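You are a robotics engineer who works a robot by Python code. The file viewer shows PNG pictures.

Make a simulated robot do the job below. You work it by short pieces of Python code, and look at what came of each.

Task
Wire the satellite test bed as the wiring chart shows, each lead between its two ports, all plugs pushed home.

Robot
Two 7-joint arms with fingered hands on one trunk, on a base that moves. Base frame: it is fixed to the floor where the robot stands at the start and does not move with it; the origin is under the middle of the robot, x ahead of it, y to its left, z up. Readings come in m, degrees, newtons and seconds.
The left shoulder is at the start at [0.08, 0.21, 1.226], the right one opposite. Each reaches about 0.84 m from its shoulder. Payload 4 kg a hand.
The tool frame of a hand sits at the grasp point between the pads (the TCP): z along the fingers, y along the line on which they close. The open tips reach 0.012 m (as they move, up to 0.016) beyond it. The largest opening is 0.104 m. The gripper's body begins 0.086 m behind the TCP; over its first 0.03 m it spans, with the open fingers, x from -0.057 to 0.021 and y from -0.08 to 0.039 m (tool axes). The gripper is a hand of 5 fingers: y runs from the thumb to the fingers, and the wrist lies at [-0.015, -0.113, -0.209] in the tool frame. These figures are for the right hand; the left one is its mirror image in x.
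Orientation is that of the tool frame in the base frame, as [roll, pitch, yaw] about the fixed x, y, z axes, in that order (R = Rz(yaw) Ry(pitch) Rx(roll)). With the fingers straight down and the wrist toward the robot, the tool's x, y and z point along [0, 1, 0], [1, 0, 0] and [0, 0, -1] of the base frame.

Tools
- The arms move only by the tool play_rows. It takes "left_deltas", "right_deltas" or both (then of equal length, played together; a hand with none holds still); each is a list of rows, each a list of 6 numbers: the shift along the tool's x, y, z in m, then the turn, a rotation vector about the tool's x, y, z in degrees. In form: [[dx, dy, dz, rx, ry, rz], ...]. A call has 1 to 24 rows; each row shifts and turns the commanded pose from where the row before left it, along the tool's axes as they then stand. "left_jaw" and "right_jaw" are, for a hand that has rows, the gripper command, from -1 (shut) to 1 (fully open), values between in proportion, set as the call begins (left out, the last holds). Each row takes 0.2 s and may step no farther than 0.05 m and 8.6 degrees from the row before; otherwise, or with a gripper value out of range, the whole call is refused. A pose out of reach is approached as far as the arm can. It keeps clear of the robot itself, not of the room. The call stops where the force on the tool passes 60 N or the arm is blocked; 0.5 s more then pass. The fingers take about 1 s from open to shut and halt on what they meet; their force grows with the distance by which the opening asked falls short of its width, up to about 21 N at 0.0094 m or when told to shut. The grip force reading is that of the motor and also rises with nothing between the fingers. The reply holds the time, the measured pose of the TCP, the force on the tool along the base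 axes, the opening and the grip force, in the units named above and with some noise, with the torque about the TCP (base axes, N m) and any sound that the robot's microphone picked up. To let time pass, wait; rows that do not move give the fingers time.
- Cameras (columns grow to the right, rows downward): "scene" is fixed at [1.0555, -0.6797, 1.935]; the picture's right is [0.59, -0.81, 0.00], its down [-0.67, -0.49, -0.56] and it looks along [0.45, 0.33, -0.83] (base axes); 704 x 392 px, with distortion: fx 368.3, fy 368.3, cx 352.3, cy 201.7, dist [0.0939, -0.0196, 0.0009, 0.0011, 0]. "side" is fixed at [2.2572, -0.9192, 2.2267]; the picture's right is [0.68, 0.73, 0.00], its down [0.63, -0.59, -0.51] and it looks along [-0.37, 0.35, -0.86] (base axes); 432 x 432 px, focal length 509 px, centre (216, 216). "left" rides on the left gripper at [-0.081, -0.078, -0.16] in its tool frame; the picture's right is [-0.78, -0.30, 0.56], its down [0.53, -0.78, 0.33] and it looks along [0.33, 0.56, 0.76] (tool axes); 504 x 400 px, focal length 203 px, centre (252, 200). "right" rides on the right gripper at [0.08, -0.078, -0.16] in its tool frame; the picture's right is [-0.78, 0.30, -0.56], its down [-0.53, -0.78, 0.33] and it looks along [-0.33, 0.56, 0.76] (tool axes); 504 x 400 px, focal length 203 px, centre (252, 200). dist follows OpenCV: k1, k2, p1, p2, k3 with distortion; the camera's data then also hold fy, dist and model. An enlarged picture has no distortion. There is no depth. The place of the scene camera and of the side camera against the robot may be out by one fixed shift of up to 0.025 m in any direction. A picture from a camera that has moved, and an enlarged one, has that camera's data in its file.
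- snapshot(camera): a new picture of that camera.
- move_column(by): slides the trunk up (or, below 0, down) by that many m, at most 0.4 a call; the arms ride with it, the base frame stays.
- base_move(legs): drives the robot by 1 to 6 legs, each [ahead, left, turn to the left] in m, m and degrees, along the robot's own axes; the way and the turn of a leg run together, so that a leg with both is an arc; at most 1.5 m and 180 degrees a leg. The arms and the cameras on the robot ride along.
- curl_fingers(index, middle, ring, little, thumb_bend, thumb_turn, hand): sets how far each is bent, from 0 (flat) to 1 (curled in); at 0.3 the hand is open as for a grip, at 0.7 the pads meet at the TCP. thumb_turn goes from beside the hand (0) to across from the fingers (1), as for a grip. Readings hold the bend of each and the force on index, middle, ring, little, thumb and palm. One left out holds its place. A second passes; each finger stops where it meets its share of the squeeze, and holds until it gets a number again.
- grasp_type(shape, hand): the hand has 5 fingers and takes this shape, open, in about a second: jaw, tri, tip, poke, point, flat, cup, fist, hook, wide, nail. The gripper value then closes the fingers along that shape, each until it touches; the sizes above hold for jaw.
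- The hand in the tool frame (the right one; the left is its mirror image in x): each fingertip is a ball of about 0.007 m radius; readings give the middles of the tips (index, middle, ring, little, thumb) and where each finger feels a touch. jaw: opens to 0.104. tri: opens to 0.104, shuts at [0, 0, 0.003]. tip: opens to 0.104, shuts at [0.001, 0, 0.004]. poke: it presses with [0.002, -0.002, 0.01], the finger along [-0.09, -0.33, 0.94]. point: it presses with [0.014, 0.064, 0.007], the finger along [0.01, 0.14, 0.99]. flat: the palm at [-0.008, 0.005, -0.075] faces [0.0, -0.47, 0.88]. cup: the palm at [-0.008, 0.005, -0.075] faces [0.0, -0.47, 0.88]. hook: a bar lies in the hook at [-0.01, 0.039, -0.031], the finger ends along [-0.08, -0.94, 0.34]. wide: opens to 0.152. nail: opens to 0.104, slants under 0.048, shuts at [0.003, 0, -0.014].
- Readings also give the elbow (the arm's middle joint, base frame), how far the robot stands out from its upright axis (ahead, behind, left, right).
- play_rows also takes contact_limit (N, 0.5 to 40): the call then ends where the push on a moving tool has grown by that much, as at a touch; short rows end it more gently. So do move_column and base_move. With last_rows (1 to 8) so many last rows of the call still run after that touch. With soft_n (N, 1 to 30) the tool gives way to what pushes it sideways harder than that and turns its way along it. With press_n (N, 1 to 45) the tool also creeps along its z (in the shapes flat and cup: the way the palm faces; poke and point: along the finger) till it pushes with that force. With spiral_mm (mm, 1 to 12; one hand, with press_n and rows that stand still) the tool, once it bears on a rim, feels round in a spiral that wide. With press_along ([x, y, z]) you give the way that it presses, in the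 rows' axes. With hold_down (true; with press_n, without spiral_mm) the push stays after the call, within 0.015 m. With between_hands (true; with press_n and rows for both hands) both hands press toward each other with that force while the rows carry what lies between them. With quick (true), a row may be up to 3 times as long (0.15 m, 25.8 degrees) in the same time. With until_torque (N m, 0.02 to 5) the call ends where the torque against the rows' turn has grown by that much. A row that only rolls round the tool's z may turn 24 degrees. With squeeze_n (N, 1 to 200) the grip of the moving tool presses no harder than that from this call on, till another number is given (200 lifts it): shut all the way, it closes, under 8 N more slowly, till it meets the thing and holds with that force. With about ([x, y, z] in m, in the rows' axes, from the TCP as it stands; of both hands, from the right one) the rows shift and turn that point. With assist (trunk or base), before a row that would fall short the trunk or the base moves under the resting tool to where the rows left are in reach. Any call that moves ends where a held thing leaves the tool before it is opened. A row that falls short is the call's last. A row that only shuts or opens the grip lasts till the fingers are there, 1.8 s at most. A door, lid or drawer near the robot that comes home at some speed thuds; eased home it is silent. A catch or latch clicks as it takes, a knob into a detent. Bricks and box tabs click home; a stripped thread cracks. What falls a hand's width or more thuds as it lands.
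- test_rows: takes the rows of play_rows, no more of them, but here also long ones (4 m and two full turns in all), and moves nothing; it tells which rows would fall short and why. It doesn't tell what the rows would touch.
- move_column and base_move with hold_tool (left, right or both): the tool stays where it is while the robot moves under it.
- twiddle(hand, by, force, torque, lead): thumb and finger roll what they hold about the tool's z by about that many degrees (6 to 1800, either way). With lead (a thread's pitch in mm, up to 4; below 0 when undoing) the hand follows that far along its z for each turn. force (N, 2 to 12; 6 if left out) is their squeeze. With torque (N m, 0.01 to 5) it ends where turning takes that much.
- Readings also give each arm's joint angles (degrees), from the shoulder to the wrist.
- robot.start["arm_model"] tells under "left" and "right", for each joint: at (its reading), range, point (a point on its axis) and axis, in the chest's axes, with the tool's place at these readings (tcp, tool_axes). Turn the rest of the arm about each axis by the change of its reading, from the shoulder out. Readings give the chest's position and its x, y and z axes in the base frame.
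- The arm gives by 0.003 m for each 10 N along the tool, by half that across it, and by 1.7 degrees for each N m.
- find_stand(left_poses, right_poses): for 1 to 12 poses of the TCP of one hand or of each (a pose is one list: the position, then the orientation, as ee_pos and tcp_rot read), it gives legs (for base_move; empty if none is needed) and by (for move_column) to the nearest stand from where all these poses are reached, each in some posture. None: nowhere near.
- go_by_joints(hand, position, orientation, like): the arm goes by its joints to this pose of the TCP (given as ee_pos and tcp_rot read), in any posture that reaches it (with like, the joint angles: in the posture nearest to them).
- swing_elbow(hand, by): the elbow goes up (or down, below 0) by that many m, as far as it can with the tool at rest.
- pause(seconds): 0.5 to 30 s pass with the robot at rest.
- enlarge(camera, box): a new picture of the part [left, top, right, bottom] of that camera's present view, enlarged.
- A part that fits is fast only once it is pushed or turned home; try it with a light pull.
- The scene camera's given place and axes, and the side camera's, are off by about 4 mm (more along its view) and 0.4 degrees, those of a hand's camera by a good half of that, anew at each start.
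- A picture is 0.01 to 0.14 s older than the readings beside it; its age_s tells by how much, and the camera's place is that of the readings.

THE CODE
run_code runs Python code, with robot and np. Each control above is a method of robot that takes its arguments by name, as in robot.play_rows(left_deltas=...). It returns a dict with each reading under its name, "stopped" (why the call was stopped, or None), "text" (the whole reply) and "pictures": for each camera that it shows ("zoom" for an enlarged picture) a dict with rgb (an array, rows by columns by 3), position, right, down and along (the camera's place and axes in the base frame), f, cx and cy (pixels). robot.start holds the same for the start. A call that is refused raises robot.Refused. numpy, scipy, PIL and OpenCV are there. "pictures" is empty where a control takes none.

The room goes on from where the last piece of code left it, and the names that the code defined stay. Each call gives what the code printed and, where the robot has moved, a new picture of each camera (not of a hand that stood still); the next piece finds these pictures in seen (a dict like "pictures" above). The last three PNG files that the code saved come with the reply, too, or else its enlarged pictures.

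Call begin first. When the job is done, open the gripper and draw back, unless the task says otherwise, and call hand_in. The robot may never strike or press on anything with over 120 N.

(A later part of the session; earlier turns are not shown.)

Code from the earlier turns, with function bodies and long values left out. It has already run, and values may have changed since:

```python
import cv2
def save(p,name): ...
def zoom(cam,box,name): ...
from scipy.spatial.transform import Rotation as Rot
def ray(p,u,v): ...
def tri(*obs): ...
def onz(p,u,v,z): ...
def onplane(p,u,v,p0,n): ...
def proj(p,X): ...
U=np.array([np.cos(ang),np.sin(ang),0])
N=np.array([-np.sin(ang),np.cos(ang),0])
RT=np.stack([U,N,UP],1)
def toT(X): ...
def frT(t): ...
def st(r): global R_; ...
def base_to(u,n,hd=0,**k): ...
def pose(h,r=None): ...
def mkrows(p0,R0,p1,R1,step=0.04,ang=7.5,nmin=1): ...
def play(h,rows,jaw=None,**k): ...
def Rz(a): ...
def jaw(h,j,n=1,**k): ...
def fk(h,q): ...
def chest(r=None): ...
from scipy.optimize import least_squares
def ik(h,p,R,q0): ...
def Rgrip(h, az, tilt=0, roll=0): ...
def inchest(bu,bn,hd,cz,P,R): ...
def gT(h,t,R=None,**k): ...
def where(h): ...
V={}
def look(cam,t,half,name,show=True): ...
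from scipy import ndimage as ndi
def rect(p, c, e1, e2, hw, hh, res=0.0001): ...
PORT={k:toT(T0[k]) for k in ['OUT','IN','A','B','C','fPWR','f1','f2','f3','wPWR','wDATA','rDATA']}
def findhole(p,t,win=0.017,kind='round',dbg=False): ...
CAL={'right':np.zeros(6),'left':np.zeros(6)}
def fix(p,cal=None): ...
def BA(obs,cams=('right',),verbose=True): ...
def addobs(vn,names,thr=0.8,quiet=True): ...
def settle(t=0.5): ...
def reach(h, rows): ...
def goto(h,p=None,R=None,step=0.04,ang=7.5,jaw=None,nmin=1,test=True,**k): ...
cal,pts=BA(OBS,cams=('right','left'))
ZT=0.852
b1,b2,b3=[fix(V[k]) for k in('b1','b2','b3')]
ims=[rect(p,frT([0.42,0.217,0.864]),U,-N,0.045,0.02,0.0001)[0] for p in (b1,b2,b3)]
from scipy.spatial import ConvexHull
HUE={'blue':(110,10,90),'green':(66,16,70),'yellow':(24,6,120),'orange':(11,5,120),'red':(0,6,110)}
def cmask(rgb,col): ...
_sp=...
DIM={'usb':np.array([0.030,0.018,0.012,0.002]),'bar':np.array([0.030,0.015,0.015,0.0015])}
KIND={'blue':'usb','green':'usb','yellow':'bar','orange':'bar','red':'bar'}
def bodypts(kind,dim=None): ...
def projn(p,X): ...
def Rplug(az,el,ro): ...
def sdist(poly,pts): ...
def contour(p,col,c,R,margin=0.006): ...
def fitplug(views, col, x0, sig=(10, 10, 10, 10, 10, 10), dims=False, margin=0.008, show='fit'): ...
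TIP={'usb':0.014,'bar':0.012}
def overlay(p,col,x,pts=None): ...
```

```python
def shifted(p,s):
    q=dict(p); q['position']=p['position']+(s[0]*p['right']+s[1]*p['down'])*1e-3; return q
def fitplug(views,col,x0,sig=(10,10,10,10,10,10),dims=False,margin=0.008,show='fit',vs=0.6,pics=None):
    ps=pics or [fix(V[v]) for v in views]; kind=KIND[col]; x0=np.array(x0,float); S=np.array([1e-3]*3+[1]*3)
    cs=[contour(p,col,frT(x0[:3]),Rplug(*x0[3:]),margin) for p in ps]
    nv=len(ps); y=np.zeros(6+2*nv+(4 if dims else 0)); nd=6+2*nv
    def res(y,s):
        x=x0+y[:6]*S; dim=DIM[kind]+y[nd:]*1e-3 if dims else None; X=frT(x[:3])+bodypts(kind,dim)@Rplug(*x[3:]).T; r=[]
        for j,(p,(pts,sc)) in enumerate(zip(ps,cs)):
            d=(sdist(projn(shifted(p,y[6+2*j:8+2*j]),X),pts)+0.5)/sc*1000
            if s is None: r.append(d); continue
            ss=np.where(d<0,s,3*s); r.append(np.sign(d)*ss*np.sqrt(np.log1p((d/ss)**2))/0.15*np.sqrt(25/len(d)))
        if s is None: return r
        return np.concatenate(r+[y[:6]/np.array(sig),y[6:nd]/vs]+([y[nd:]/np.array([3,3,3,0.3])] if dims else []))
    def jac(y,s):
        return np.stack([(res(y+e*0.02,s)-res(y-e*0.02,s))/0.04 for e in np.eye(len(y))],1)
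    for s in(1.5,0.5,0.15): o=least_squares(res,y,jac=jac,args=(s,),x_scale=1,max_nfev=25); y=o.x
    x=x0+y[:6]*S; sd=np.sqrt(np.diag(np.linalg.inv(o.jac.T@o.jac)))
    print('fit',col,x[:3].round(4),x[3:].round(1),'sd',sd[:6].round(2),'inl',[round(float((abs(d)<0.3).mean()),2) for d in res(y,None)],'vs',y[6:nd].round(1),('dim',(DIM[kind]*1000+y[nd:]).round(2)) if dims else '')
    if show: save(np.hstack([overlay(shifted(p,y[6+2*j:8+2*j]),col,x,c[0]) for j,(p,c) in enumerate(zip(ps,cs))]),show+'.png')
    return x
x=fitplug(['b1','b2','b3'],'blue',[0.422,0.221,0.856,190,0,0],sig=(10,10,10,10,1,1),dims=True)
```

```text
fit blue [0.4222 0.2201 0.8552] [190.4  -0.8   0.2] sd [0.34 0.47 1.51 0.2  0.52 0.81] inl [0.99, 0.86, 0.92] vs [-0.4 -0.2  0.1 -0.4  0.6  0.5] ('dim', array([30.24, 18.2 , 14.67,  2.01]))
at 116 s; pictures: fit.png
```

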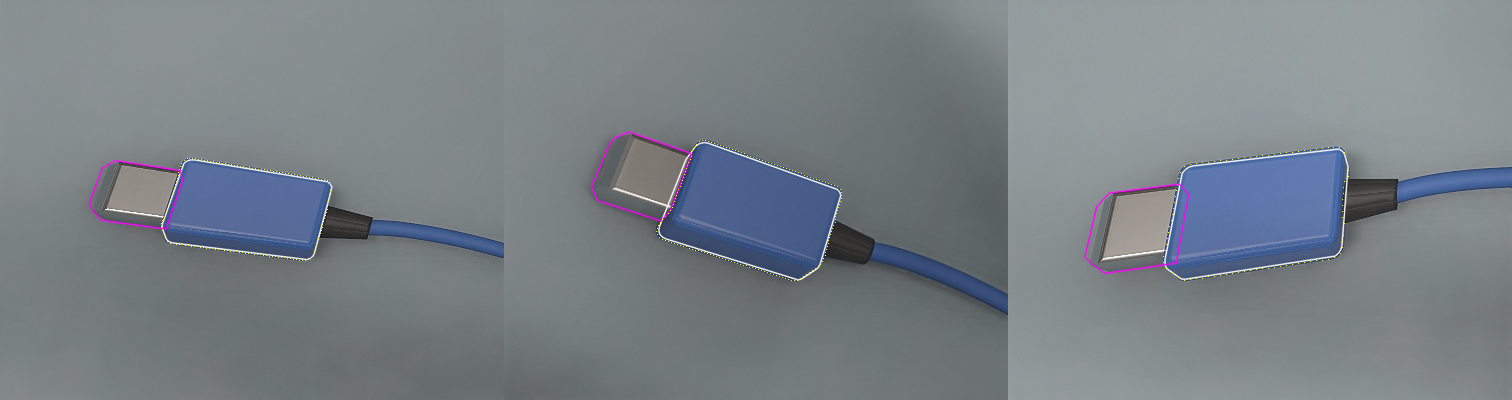

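```python
DIM['usb']=np.array([0.030,0.018,0.014,0.002]); TIP['usb']=0.013
def fine(h,p,R=None,n=3,tol=0.0004,**k):
    for _ in range(n):
        goto(h,p,R,step=0.02,test=(_==0),**k)
        p1,R1=pose(h)
        if np.linalg.norm(p1-p)<tol and (R is None or np.degrees(np.linalg.norm(Rot.from_matrix(R1.T@R).as_rotvec()))<0.3): break
def jw(w): return w/0.052-1
def dirT(az): return np.array([np.cos(np.radians(az)),np.sin(np.radians(az)),0])
def force(h,r=None): return RT.T@np.array((r or R_)[h+'_force'])
xb=x.copy(); Rg=Rgrip('right',xb[3],8,0); g=xb[:3]-0.002*dirT(xb[3]); g[2]=0.885
gT('right',g+[0,0,0.03],Rg,jaw=jw(0.036)); fine('right',frT(g),Rg); where('right')
look('right',xb[:3],0.05,'g1'); x=fitplug(['g1'],'blue',np.r_[xb[:2],0.856,xb[3],0,0],sig=(10,10,0.5,10,0.3,0.3))
```

```text
right T [0.4239 0.2207 0.8859] q [-76.4, -11.7, 59.9, 94.0, 13.9, -50.4, 7.7] elbow [ 0.576 -0.171  1.085] F [-0.1 -1.  -0.3] open 0.0359
fit blue [0.4212 0.218  0.8567] [191.1  -0.    0.2] sd [0.61 0.56 0.41 0.37 0.3  0.29] inl [0.7] vs [-0.4  0.4]
at 120 s; pictures: scene, right, side, g1.png, fit.png
```

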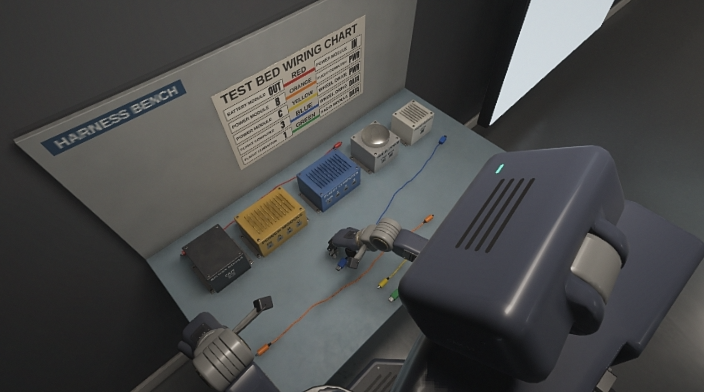

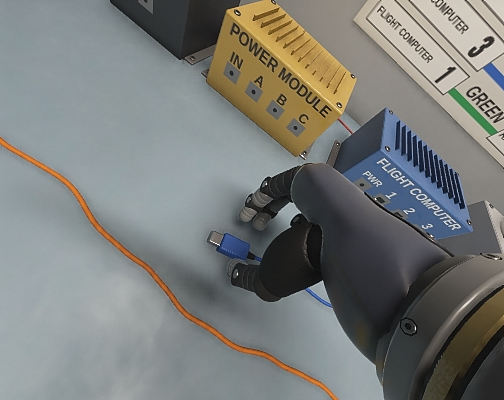

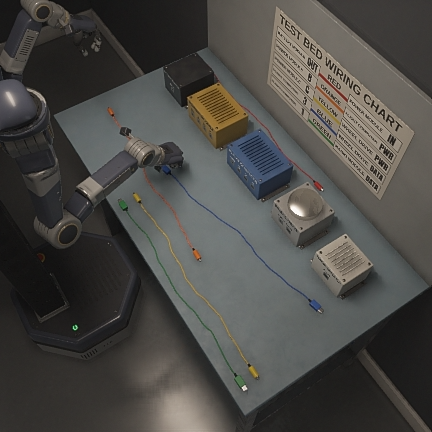

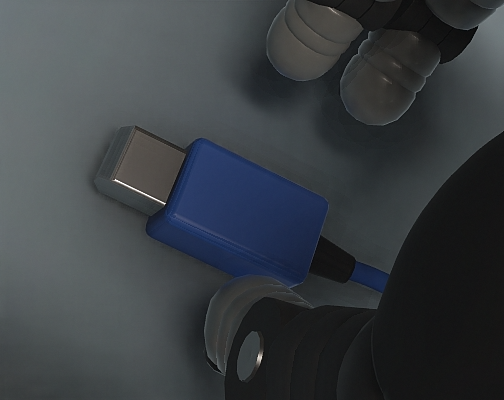

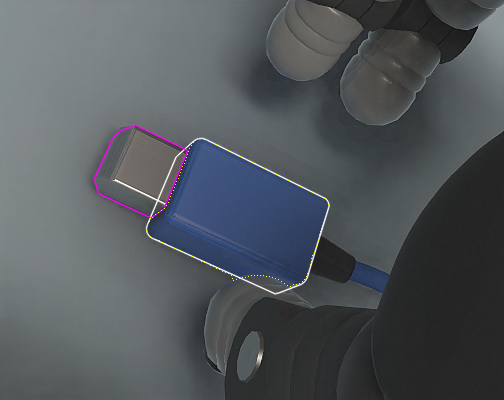

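```python
def tipsW(h):
    p,R=pose(h); return p+np.array(R_[h+'_fingertips'])@R.T
print(projn(fix(V['g1']),tipsW('right'))[[0,1,4]], projn(V['g1'],tipsW('right'))[[0,1,4]])
g[:2]=np.array([0.4217,0.2189])-0.002*dirT(190.7)[:2]; Rg=Rgrip('right',190.7,8,0)
g[2]=0.870; fine('right',frT(g),Rg); where('right')
g[2]=0.852; r=goto('right',frT(g),Rg,step=0.001,contact_limit=2.5); where('right'); print(r['right_finger forces'],[toT(t).round(4) for t in tipsW('right')])
look('right',xb[:3],0.05,'g2');
```

```text
[[310.5637  40.1174]
 [379.7505  81.1914]
 [259.8691 322.3654]] [[317.8635  27.2843]
 [385.1632  68.1862]
 [267.9152 299.8654]]
right T [0.4241 0.2187 0.8693] q [-76.3, -11.5, 59.2, 91.1, 13.5, -48.0, 6.8] elbow [ 0.58  -0.17   1.083] F [-0.3  0.3  0. ] open 0.0359
STOP: stopped in row 10 (right hand): the force on the tool changed by as much as was asked; the commanded pose now lies on the row's line, as far along as the tool got
  off by 0.0113 0.6
right T [0.4247 0.221  0.8631] q [-76.1, -11.4, 58.7, 89.7, 13.2, -45.8, 6.8] elbow [ 0.58  -0.17   1.083] F [0.7 0.9 2.7] open 0.0359
[0.0, 2.1, 0.1, 0.1, 0.0, 0.0] [array([0.411 , 0.2441, 0.8601]), array([0.4285, 0.2462, 0.8584]), array([0.4574, 0.2202, 0.9141]), array([0.4691, 0.2211, 0.9202]), array([0.4288, 0.1958, 0.8604])]
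at 124 s; pictures: scene, right, side, g2.png
```

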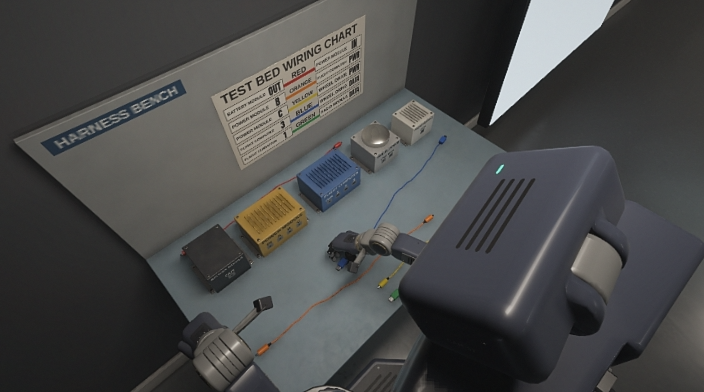

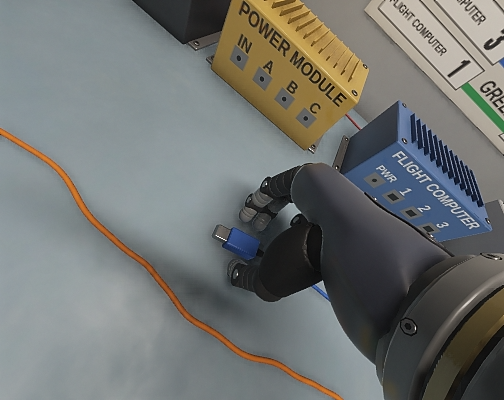

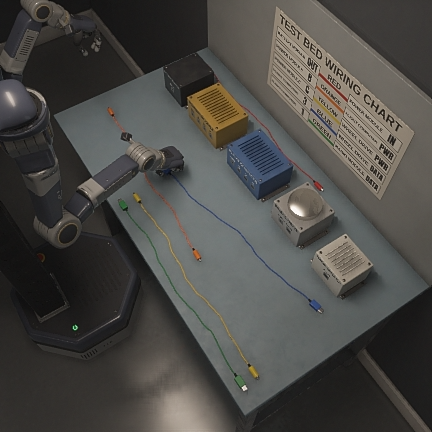

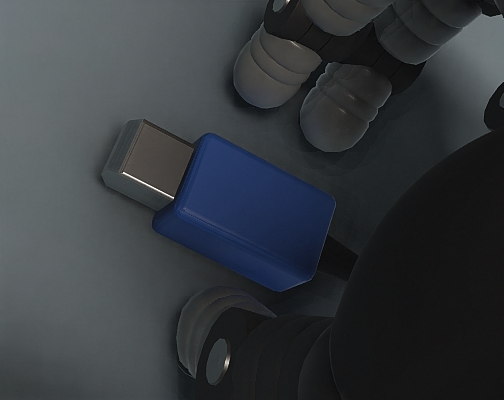

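```python
ZT=0.850
def move(h,d,n=None,jaw=None,**k):
    # relative shift in the table frame, from the commanded pose
    p,R=pose(h); d=RT@np.array(d,float); n=n or max(1,int(np.ceil(np.linalg.norm(d)/0.02)))
    return play(h,[[float(v) for v in R.T@d/n]+[0,0,0]]*n,jaw,**k)
def grip(h): print(h,'open',R_[h+'_opening'],'gf',R_[h+'_finger_force'],R_[h+'_finger forces'],np.array(R_[h+'_fingertips'])[[0,1,4]].tolist())
move('right',[0,-0.0015,0.001]); where('right')
jaw('right',-1,1,squeeze_n=6); grip('right'); where('right')
r=jaw('right',-1,3,squeeze_n=200); grip('right'); where('right')
look('right',xb[:3],0.04,'g2')
move('right',[0,0,0.03],4); where('right'); grip('right')
look('right',xb[:3]+[0,0,0.03],0.04,'g3');
x=fitplug(['g3'],'blue',np.r_[xb[:2],0.887,xb[3],0,0],sig=(5,5,2,5,5,5))
```

```text
right T [0.4233 0.2192 0.8641] q [-75.8, -11.9, 57.9, 90.1, 13.1, -45.8, 7.6] elbow [ 0.581 -0.174  1.085] F [-0.9  0.5  0.7] open 0.0358
right open 0.0137 gf 6.8 [3.9, 2.6, 0.1, 0.0, 6.4, 0.1] [[0.0086, 0.0118, 0.0037], [-0.0087, 0.013, 0.004], [-0.0003, -0.0157, 0.003]]
right T [0.4233 0.2189 0.8637] q [-75.8, -12.0, 57.9, 90.1, 13.1, -45.9, 7.6] elbow [ 0.581 -0.174  1.085] F [0.5 0.3 0.8] open 0.0137
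right open 0.01 gf 20.6 [10.7, 10.7, 0.0, 0.1, 21.8, 0.0] [[0.0076, 0.011, 0.0044], [-0.0083, 0.0116, 0.0037], [-0.0002, -0.0152, 0.003]]
right T [0.4232 0.2188 0.8639] q [-75.8, -12.0, 57.9, 90.1, 13.2, -45.9, 7.6] elbow [ 0.581 -0.174  1.085] F [ 1.  -0.7  0. ] open 0.01
right T [0.4241 0.2189 0.8938] q [-75.0, -11.7, 58.7, 95.7, 13.1, -51.7, 7.3] elbow [ 0.578 -0.172  1.08 ] F [ 0.4  0.1 -0.1] open 0.0096
right open 0.0096 gf 21.6 [11.1, 10.1, 0.1, 0.0, 21.2, 0.0] [[0.0076, 0.011, 0.0044], [-0.0083, 0.0116, 0.0037], [-0.0002, -0.0152, 0.003]]
fit blue [0.422  0.217  0.8916] [192.3  -3.9   5.2] sd [0.62 0.59 0.71 1.43 2.94 3.21] inl [0.51] vs [-0.2  0.1]
at 129 s; pictures: scene, right, side, g2.png, g3.png, fit.png
```

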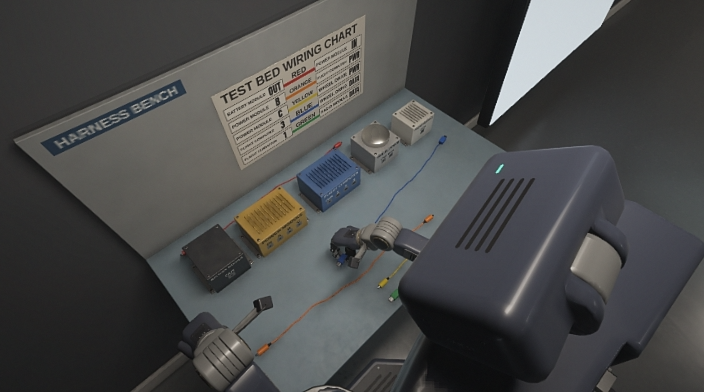

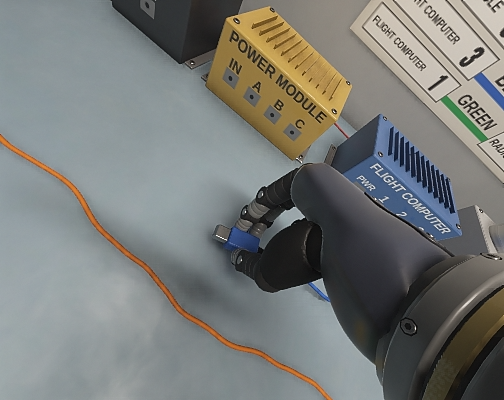

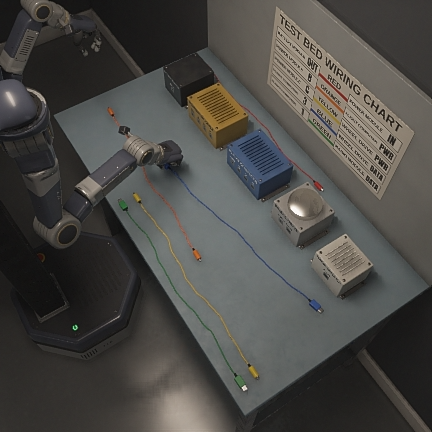

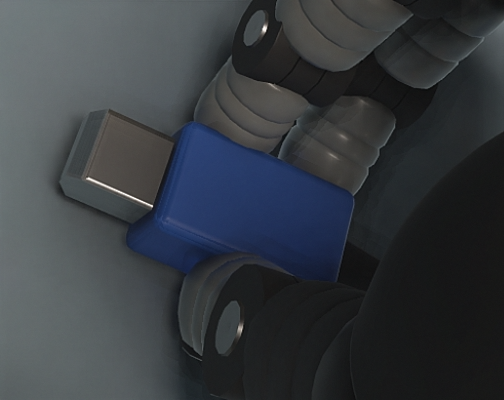

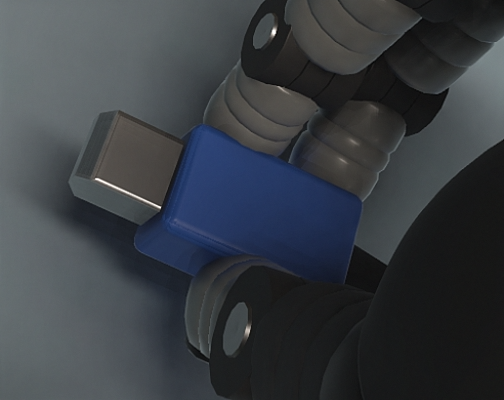

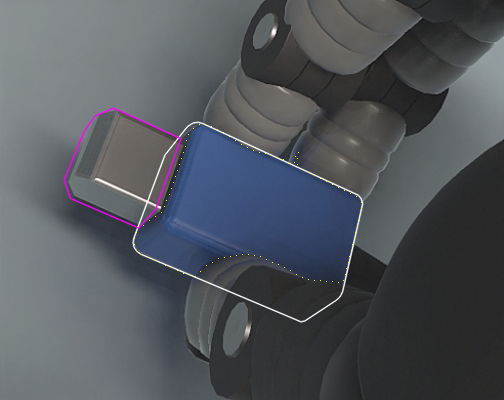

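```python
gT('right',[0.45,0.22,0.93],Rgrip('right',170,8,0),step=0.02,ang=5)
gT('right',[0.647,0.33,0.91],Rgrip('right',90,8,0),step=0.02,ang=5); where('right'); grip('right')
gT('left',[0.25,0.25,1.0],Rgrip('left',-10,0,30))
gT('left',[0.40,0.33,0.93],Rgrip('left',-20,0,48)); settle(); where('left')
t=toT(pose('right')[0])
look('right',t+[0,0.005,-0.005],0.04,'h1'); look('left',t+[0,0.005,-0.005],0.05,'h2')
x=fitplug(['h1','h2'],'blue',np.r_[t+[0,0.002,-0.004],90,0,0],sig=(5,5,5,10,10,15))
```

```text
right T [0.6468 0.3291 0.9093] q [-28.6, 37.3, 59.3, 62.0, -66.4, -66.6, 81.1] elbow [0.415 0.007 1.132] F [ 0.5 -0.8 -0.1] open 0.0088
right open 0.0088 gf 20.8 [10.0, 9.8, 0.0, 0.0, 19.9, 0.0] [[0.0093, 0.0121, 0.0053], [-0.009, 0.0122, 0.0042], [0.0012, -0.015, 0.0037]]
left T [0.4008 0.3304 0.9295] q [93.3, -26.0, -98.0, 57.2, -32.0, 20.9, 3.1] elbow [ 0.228 -0.15   1.101] F [-0.1 -0.5  0. ] open 0.0215
fit blue [0.6457 0.3315 0.904 ] [93.4  3.6 -2.2] sd [0.48 0.42 0.47 0.51 0.64 0.65] inl [0.52, 0.56] vs [ 1.5 -0.1 -0.7  0.5]
at 138 s; pictures: scene, right, left, side, h1.png, h2.png, fit.png
```

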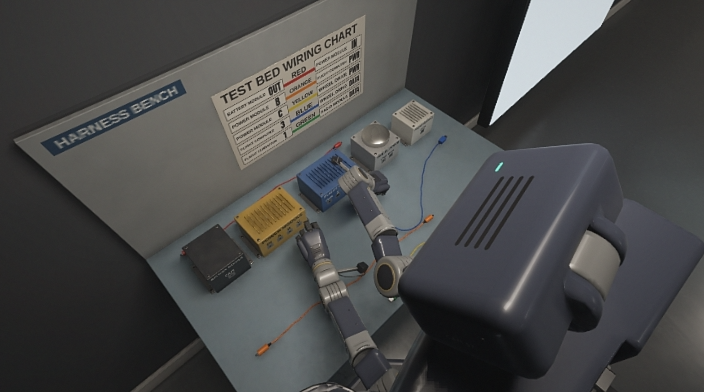

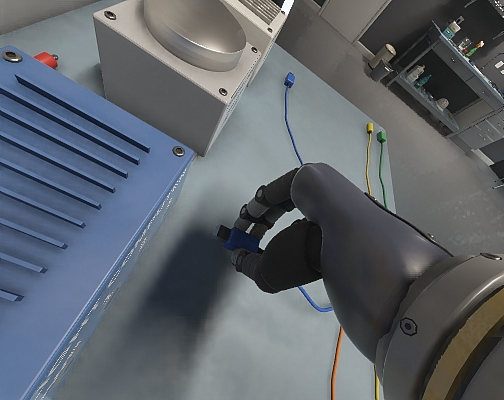

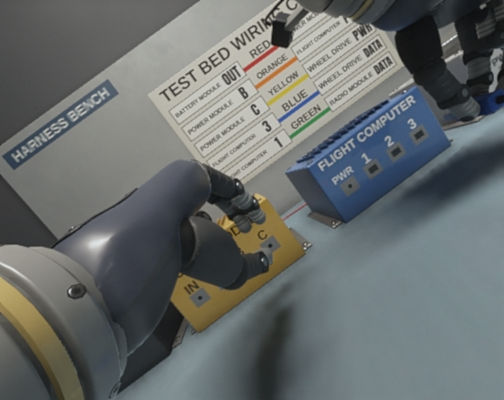

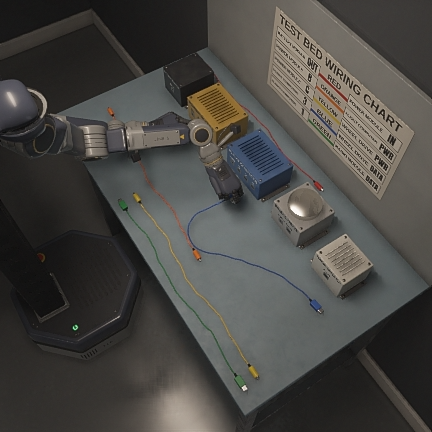

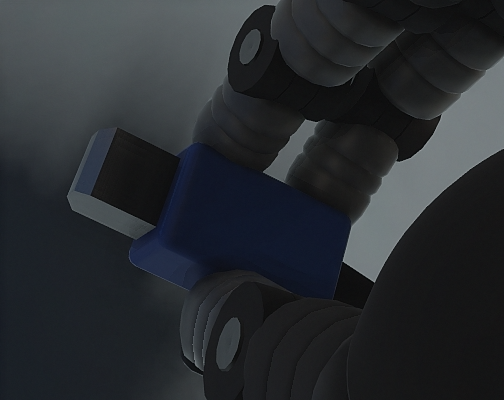

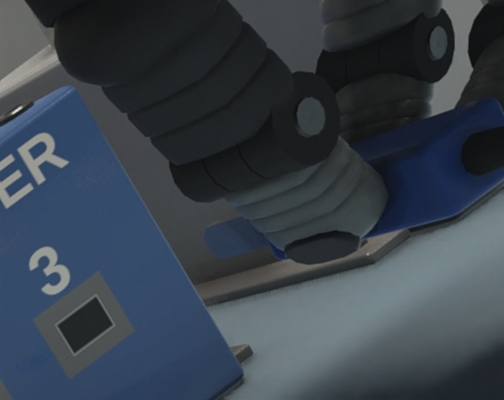

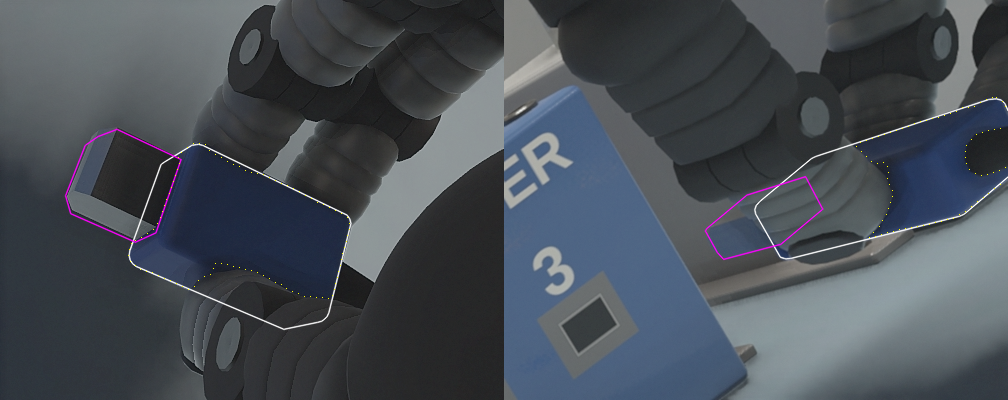

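```python
HOLD={}
def sethold(h,col,x):
    p,R=pose(h); HOLD[h]=(col,R.T@(frT(x[:3])-p),R.T@Rplug(*x[3:])); print('in hand',HOLD[h][1]*1000,Rot.from_matrix(HOLD[h][2]).as_euler('ZYX',degrees=True).round(1))
def plugx(h):
    col,c,Rp=HOLD[h]; p,R=pose(h); a=Rot.from_matrix(RT.T@R@Rp).as_euler('ZYX',degrees=True)
    return np.r_[toT(p+R@c),a[0],-a[1],a[2]]
def tipof(col,x): return toT(frT(x[:3])+Rplug(*x[3:])[:,0]*(DIM[KIND[col]][0]/2+TIP[KIND[col]]))
def toolfor(h,tip,az=90,el=0,ro=0):
    col,c,Rp=HOLD[h]; Rw=Rplug(az,el,ro); R=Rw@Rp.T
    cen=frT(tip)-Rw[:,0]*(DIM[KIND[col]][0]/2+TIP[KIND[col]]); return cen-R@c,R
other={'left':'right','right':'left'}
def measure(h,port=None,sig=(3,3,3,5,5,5),cams=None,upd=True):
    col=HOLD[h][0]; x0=plugx(h); c=x0[:3]+0.008*dirT(x0[3]); cams=cams or [h,other[h]]
    for cam in cams: look(cam,c,0.045 if cam==h else 0.055,'m_'+cam,show=False)
    pics=[fix(V['m_'+cam]) for cam in cams]
    if port:
        for j,cam in enumerate(cams):
            if cam==h: continue
            uv,sc,tt=findhole(pics[j],PORT[port],win=0.006,kind='round' if KIND[col]=='bar' else 'usb'); print('hole seen by',cam,round(float(sc),2),((tt-PORT[port])*1000).round(1))
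            if sc>0.7: q=dict(pics[j]); q['position']=q['position']+RT@(PORT[port]-tt); pics[j]=q
    x=fitplug(None,col,x0,sig=sig,pics=pics,vs=np.array([[0.8,0.8] if cam==h else [0.3,0.3] for cam in cams]).ravel(),margin=0.005)
    if upd: sethold(h,col,x)
    if port: print('tip - port (mm)',((tipof(col,x)-PORT[port])*1000).round(1))
    return x
sethold('right','blue',x)
gT('left',[0.46,0.35,0.925],Rgrip('left',-20,0,48))
P,R=toolfor('right',PORT['f3']+[0,-0.007,0]); fine('right',P,R); where('right')
x=measure('right','f3')
```

```text
in hand [ 2.0118 -2.4004  4.8153] [ -3.5  -4.2 178.2]
right T [0.6499 0.3677 0.8948] q [-15.7, 47.6, 54.5, 40.7, -74.4, -68.0, 89.2] elbow [0.441 0.064 1.164] F [-0.1 -0.1 -0.7] open 0.009
hole seen by left 0.25 [-4.  -0.   0.5]
fit blue [0.648 0.369 0.891] [91.4  2.4  1.5] sd [0.51 0.54 0.38 0.59 0.87 1.05] inl [0.34, 0.17] vs [ 2.   1.  -0.3 -0.1] 
in hand [ 0.8918 -1.8449  3.9433] [  -5.2   -1.6 -179.9]
tip - port (mm) [ 0.5 -7.3  2.6]
at 142 s; pictures: scene, right, left, side, fit.png
```

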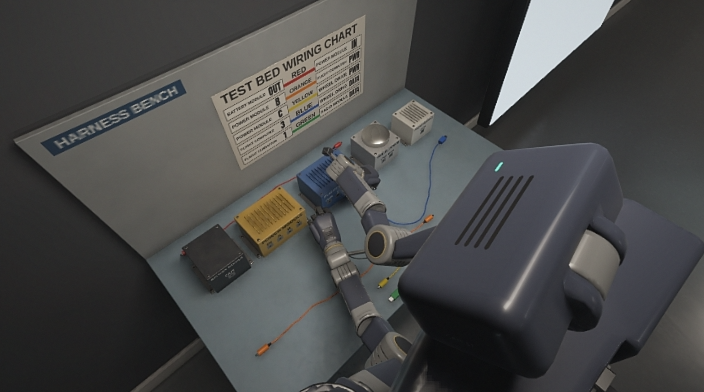

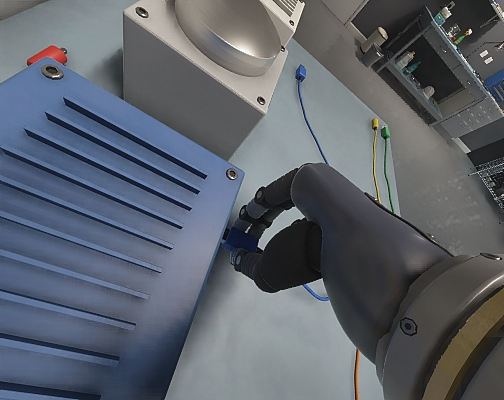

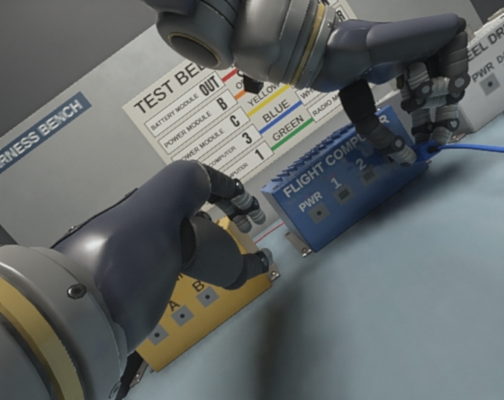

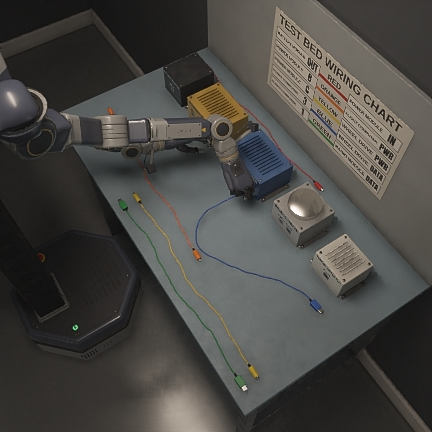

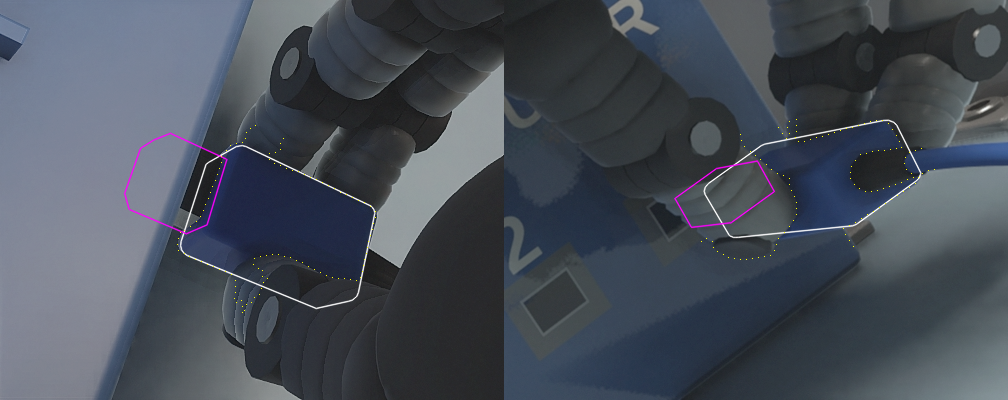

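```python
for k,pp in [('m_left',[(310,170),(330,200),(300,205),(330,140),(150,280),(230,270),(60,100),(290,240)]),('m_right',[(280,210),(205,240),(230,180),(340,250),(100,200),(250,290),(250,130)])]:
    hsv=cv2.cvtColor(cv2.GaussianBlur(V[k]['rgb'],(0,0),1.5),cv2.COLOR_RGB2HSV); print(k,[hsv[v,u].tolist() for u,v in pp])
HUE['blue']=(110,10,128)
HOLD['right']=('blue',np.array([2.0118,-2.4004,4.8153])*1e-3,Rot.from_euler('ZYX',[-3.5,-4.2,178.2],degrees=True).as_matrix())
def measure(h,port=None,ref=None,sig=(2,2,2,3,3,3),cams=None,upd=True,new=True):
    col=HOLD[h][0]; x0=plugx(h); c=x0[:3]+0.008*dirT(x0[3]); cams=cams or [h,other[h]]
    if new:
        for cam in cams: look(cam,c,0.045 if cam==h else 0.06,'m_'+cam,show=False)
    pics=[fix(V['m_'+cam]) for cam in cams]; ref=ref or port; vs=[0.8]*(2*len(cams))
    if ref:
        for j,cam in enumerate(cams):
            if cam==h: continue
            uv,sc,tt=findhole(pics[j],PORT[ref],win=0.006,kind='round' if ref in('OUT','IN','A','B','C','fPWR','wPWR') else 'usb'); print('hole',ref,'seen by',cam,round(float(sc),2),((tt-PORT[ref])*1000).round(1))
            if sc>0.7: q=dict(pics[j]); q['position']=q['position']+RT@(PORT[ref]-tt); pics[j]=q; vs[2*j]=vs[2*j+1]=0.25
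    x=fitplug(None,col,x0,sig=sig,pics=pics,vs=np.array(vs),margin=0.004)
    if upd: sethold(h,col,x)
    if port: print('tip - port (mm)',((tipof(col,x)-PORT[port])*1000).round(1))
    return x
x=measure('right','f3','f2',upd=False,new=False)
```

```text
m_left [[111, 167, 58], [111, 168, 73], [112, 161, 46], [113, 139, 44], [107, 101, 58], [107, 93, 52], [105, 44, 35], [106, 104, 54]]
m_right [[113, 160, 43], [112, 136, 73], [114, 165, 48], [113, 154, 43], [112, 46, 128], [109, 103, 52], [107, 99, 49]]
hole f2 seen by left 0.83 [1.7 0.  0.1]
fit blue [0.6478 0.3707 0.8889] [89.  -3.3 -0.6] sd [0.46 0.5  0.31 0.48 0.5  0.7 ] inl [0.54, 0.43] vs [-0.3  0.9  0.  -0.1] 
tip - port (mm) [ 1.5 -5.6 -2.3]
at 142 s; pictures: fit.png
```

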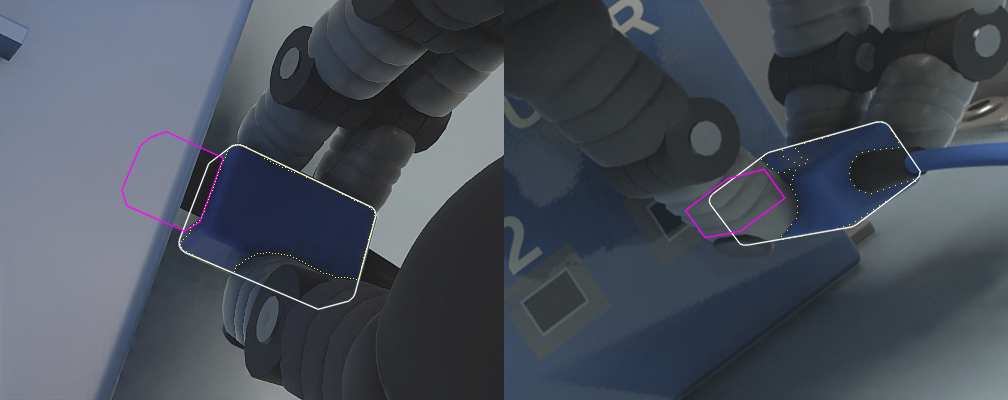

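```python
pics=[fix(V['h1']),fix(V['h2'])]
uv,sc,tt=findhole(pics[1],PORT['f3'],win=0.006,kind='usb'); print(sc,(tt-PORT['f3'])*1000)
q=dict(pics[1]); q['position']=q['position']+RT@(PORT['f3']-tt); pics[1]=q
x1=fitplug(None,'blue',[0.6457,0.3315,0.904,93.4,3.6,-2.2],sig=(5,5,5,10,10,10),pics=pics,vs=np.array([.8,.8,.25,.25]),margin=0.004)
p,R=V['h1']['hand']; HOLD['right']=('blue',R.T@(frT(x1[:3])-p),R.T@Rplug(*x1[3:])); print(HOLD['right'][1]*1000,Rot.from_matrix(HOLD['right'][2]).as_euler('ZYX',degrees=True))
xx=plugx('right'); print(xx,(tipof('blue',xx)-PORT['f3'])*1000)
save(np.hstack([overlay(fix(V[k]),'blue',xx) for k in('m_right','m_left')]),'o.png')
```

```text
0.9156678 [ 0.5 -0.   2.2]
fit blue [0.6465 0.3319 0.9014] [91.9  1.3  0.8] sd [0.61 0.46 0.33 0.61 0.78 0.69] inl [0.39, 0.49] vs [ 0.4 -0.5  0.   0.1] 
[ 2.0879 -1.6011  7.4075] [  -1.9766   -6.4791 -178.9867]
[ 0.6483  0.3704  0.8876 88.3483 -2.5166  2.6752] [ 2.2364 -5.8901 -3.2405]
at 142 s; pictures: fit.png, o.png
```

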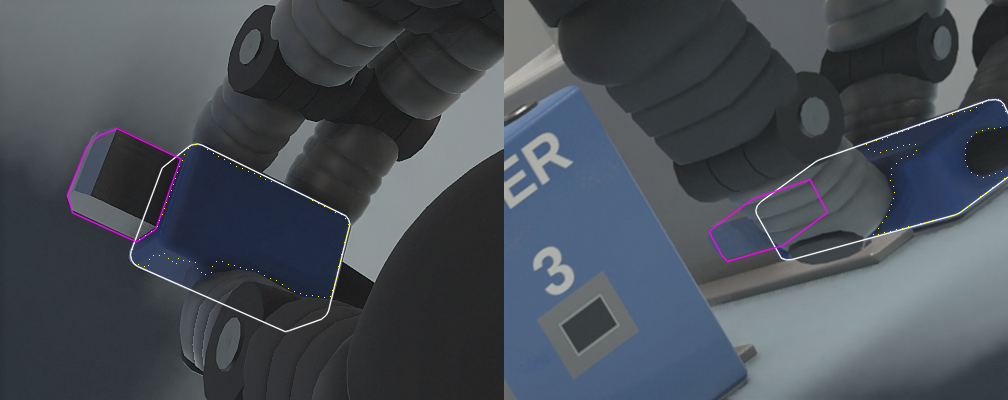

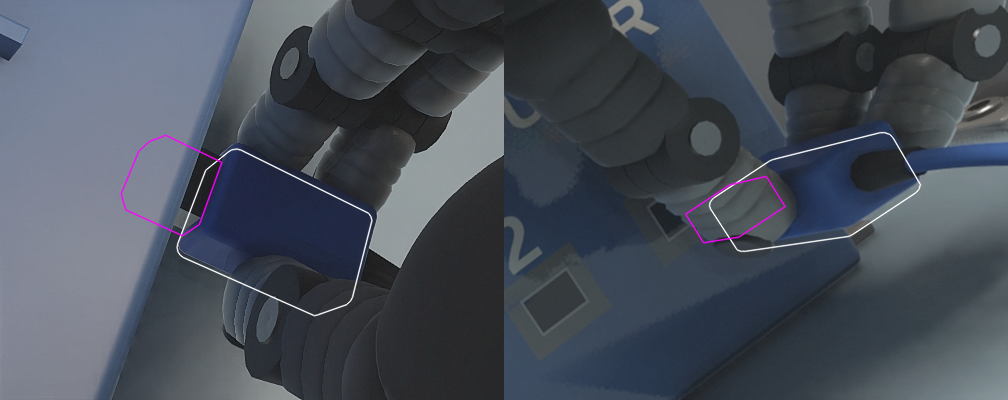

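```python
sethold('right','blue',np.array([0.648,0.3706,0.8885,88.8,-3.0,1]))
P,R=toolfor('right',PORT['f3']+[0,-0.004,0]); fine('right',P,R,tol=0.0003); where('right')
def rel(h,port): 
    x=plugx(h); return ((tipof(HOLD[h][0],x)-PORT[port])*1000).round(1)
def sounds(r): 
    return [l for l in r['text'].split('\n') if 'sound' in l or 'click' in l or 'heard' in l]
def adv(h,port,d,lim,step=0.001):
    n=int(round(abs(d)/step)); r=move(h,[0,d,0],n,contact_limit=lim)
    print('tip-port',rel(h,port),'F',force(h).round(1),'M',(RT.T@np.array(r[h+'_ft_torque'])).round(2),sounds(r)); return r
print(rel('right','f3'))
r=adv('right','f3',0.010,4)
print(r['text'])
look('right',plugx('right')[:3],0.04,'a');look('left',plugx('right')[:3],0.05,'b');
```

```text
in hand [ 2.3454 -1.9016  6.5375] [ -2.4  -7.  179.4]
right T [0.6498 0.3667 0.8972] q [-18.7, 45.6, 56.5, 44.8, -74.3, -65.0, 89.2] elbow [0.43  0.052 1.157] F [ 0.6 -0.2 -0.4] open 0.0092
[ 1.3 -6.3  1.4]
tip-port [ 1.4  2.4 -1.2] F [-0.8 -1.9  1.3] M [-0.02 -0.    0.03] []
clock: 146.1
left_ee_pos: [1.4951, -0.246, 0.9279]
left_tcp_rot: [131.9, -0.2, 149.6]
left_force: [0.7, -0.7, 0.2]
left_ft_torque: [0.01, 0.01, 0.0]
left_opening: 0.0215
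left_finger_force: 0.0
left_shape: tri
left_bend: [0.61, 0.61, 0.95, 0.96, 0.62, 1.0]
left_finger forces: [0.0, 0.0, 0.0, 0.0, 0.0, 0.0]
left_fingertips: [[-0.0093, 0.0185, 0.0035], [0.0093, 0.0181, 0.0039], [0.0255, -0.0064, -0.0554], [0.036, -0.0084, -0.0627], [0.0, -0.0189, 0.0022]]
left_joint angles: [105.4, -37.0, -99.5, 41.4, -35.8, 27.6, -7.6]
left_elbow: [1.232, -0.6628, 1.1311]
right_ee_pos: [1.6875, -0.2536, 0.8946]
right_tcp_rot: [-179.1, -7.0, 76.9]
right_force: [-1.1, -1.7, 1.3]
right_ft_torque: [-0.02, 0.0, 0.03]
right_opening: 0.0089
right_finger_force: 21.1
right_shape: tri
right_bend: [0.66, 0.67, 1.0, 1.0, 0.64, 1.0]
right_finger forces: [9.8, 10.5, 0.0, 0.0, 21.4, 0.0]
right_fingertips: [[0.0083, 0.0115, 0.0034], [-0.0073, 0.012, 0.0038], [-0.0248, -0.0045, -0.0647], [-0.0371, -0.0055, -0.071], [0.0012, -0.0155, 0.0028]]
right_touch: [[0.0093, 0.0065, 0.0041], [-0.0064, 0.0073, 0.0044], -, -, [0.0013, -0.0107, 0.0029]]
right_joint angles: [-16.5, 47.2, 55.3, 40.9, -75.7, -64.7, 90.9]
right_elbow: [1.4215, -0.5244, 1.1622]
right joints allow a turn about the tool's z of: [30.0, -160.0]
trunk travel left (down, up): [-0.748, 0.092]
robot x, y, heading: [1.2424, -0.7773, 80.0]
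stands out: [0.613, 0.27, 0.295, 0.398]
chest position: [1.2431, -0.7735, 1.3735]
chest axes: [[0.1782, 0.984, -0.0021], [-0.984, 0.1782, 0.0007], [0.001, 0.0019, 1.0]]
stops so far: 2
at 146 s; pictures: scene, right, side, a.png, b.png
```

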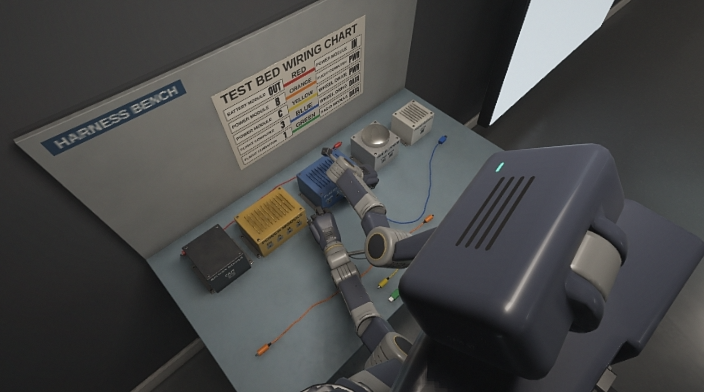

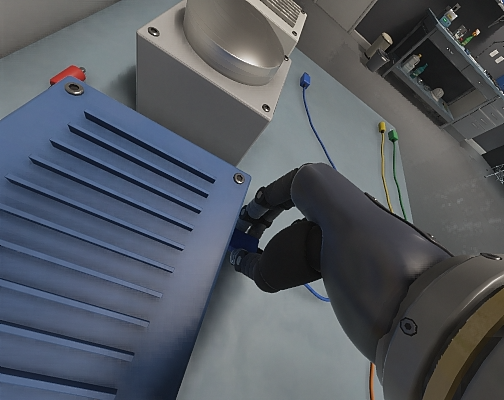

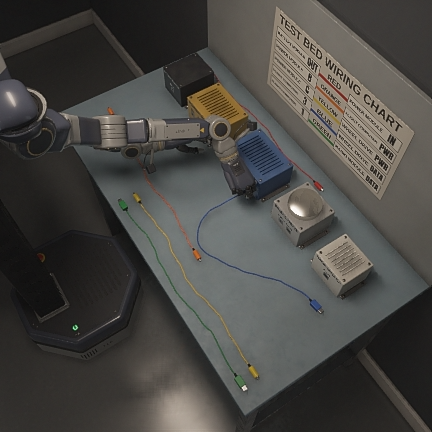

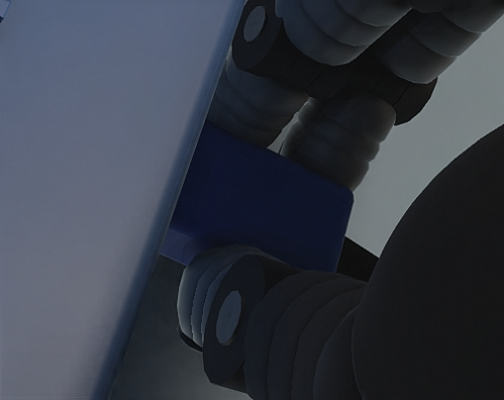

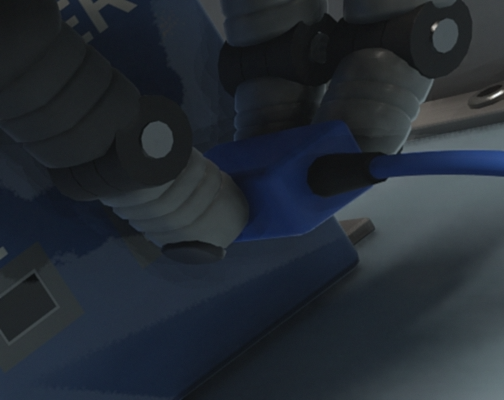

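```python
r=adv('right','f3',0.005,6)
r=settle(); print(rel('right','f3'),force('right').round(1))
look('right',plugx('right')[:3],0.04,'a');look('left',plugx('right')[:3],0.05,'b');
```

```text
tip-port [ 1.7  8.2 -0.1] F [-0.7 -3.6  0.4] M [ 0.01 -0.02  0.01] []
[ 1.7  8.  -0.2] [-0.5 -4.1  0.5]
at 148 s; pictures: scene, right, side, a.png, b.png
```

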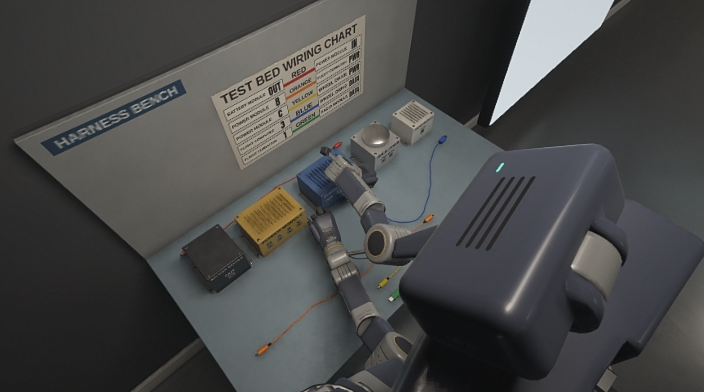

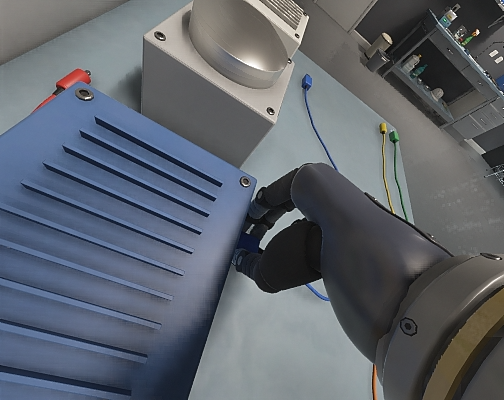

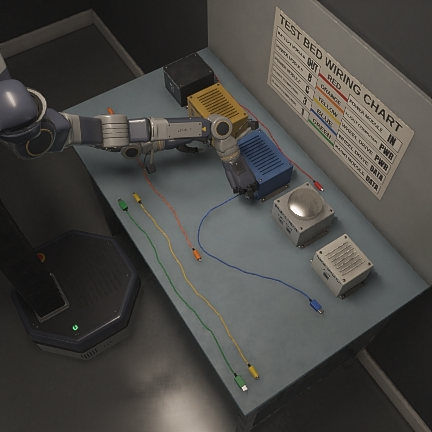

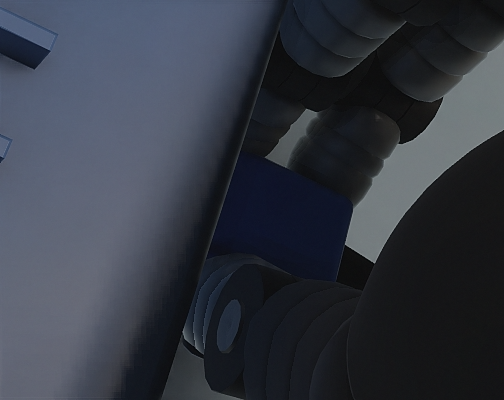

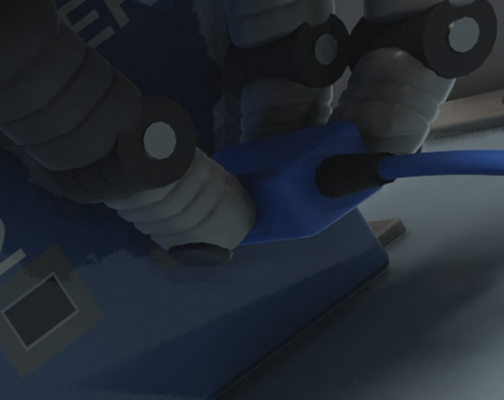

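```python
for k in range(4):
    r=adv('right','f3',0.002,10); grip('right')
    if force('right')[1]<-13 or r['stopped']: break
r=settle(); print(rel('right','f3'),force('right').round(1)); print(r['text'][-300:])
look('right',plugx('right')[:3],0.04,'a');look('left',plugx('right')[:3],0.05,'b');
```

```text
tip-port [ 1.6  8.2 -0.2] F [-0.2 -5.   1. ] M [ 0.    0.   -0.01] []
right open 0.0094 gf 20.8 [11.6, 10.0, 0.1, 0.0, 21.0, 0.0] [[0.0083, 0.0115, 0.0034], [-0.0094, 0.0121, 0.0039], [-0.0001, -0.015, 0.003]]
tip-port [1.4 9.7 0.4] F [-1.4 -7.1  0.3] M [-0.03  0.06  0.02] []
right open 0.0097 gf 20.5 [9.8, 10.7, 0.0, 0.0, 20.8, 0.0] [[0.0083, 0.0115, 0.0034], [-0.0085, 0.0119, 0.0043], [-0.0002, -0.0152, 0.0032]]
tip-port [ 2.4 10.4 -0. ] F [ -2.2 -10.9   0.6] M [-0.02 -0.    0.04] []
right open 0.0093 gf 21.3 [10.1, 10.6, 0.1, 0.0, 21.8, 0.0] [[0.0106, 0.0109, 0.004], [-0.0085, 0.0119, 0.0043], [-0.0002, -0.0152, 0.0032]]
tip-port [ 2.   9.7 -0.1] F [ -0.3 -11.9   2.2] M [-0.01 -0.    0.04] []
right open 0.0092 gf 21.0 [10.1, 10.8, 0.1, 0.1, 22.4, 0.0] [[0.0106, 0.01, 0.0041], [-0.0087, 0.0114, 0.0043], [-0.0002, -0.0152, 0.0032]]
[ 1.9  9.7 -0.1] [ -1.3 -12.    1.7]
1.4323, -0.5149, 1.171]
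trunk travel left (down, up): [-0.748, 0.092]
robot x, y, heading: [1.2424, -0.7773, 80.0]
stands out: [0.621, 0.27, 0.295, 0.398]
chest position: [1.2428, -0.7762, 1.3729]
chest axes: [[0.1783, 0.984, -0.0003], [-0.984, 0.1783, 0.0007], [0.0007, 0.0002, 1.0]]
stops so far: 2
at 151 s; pictures: scene, side, a.png, b.png
```

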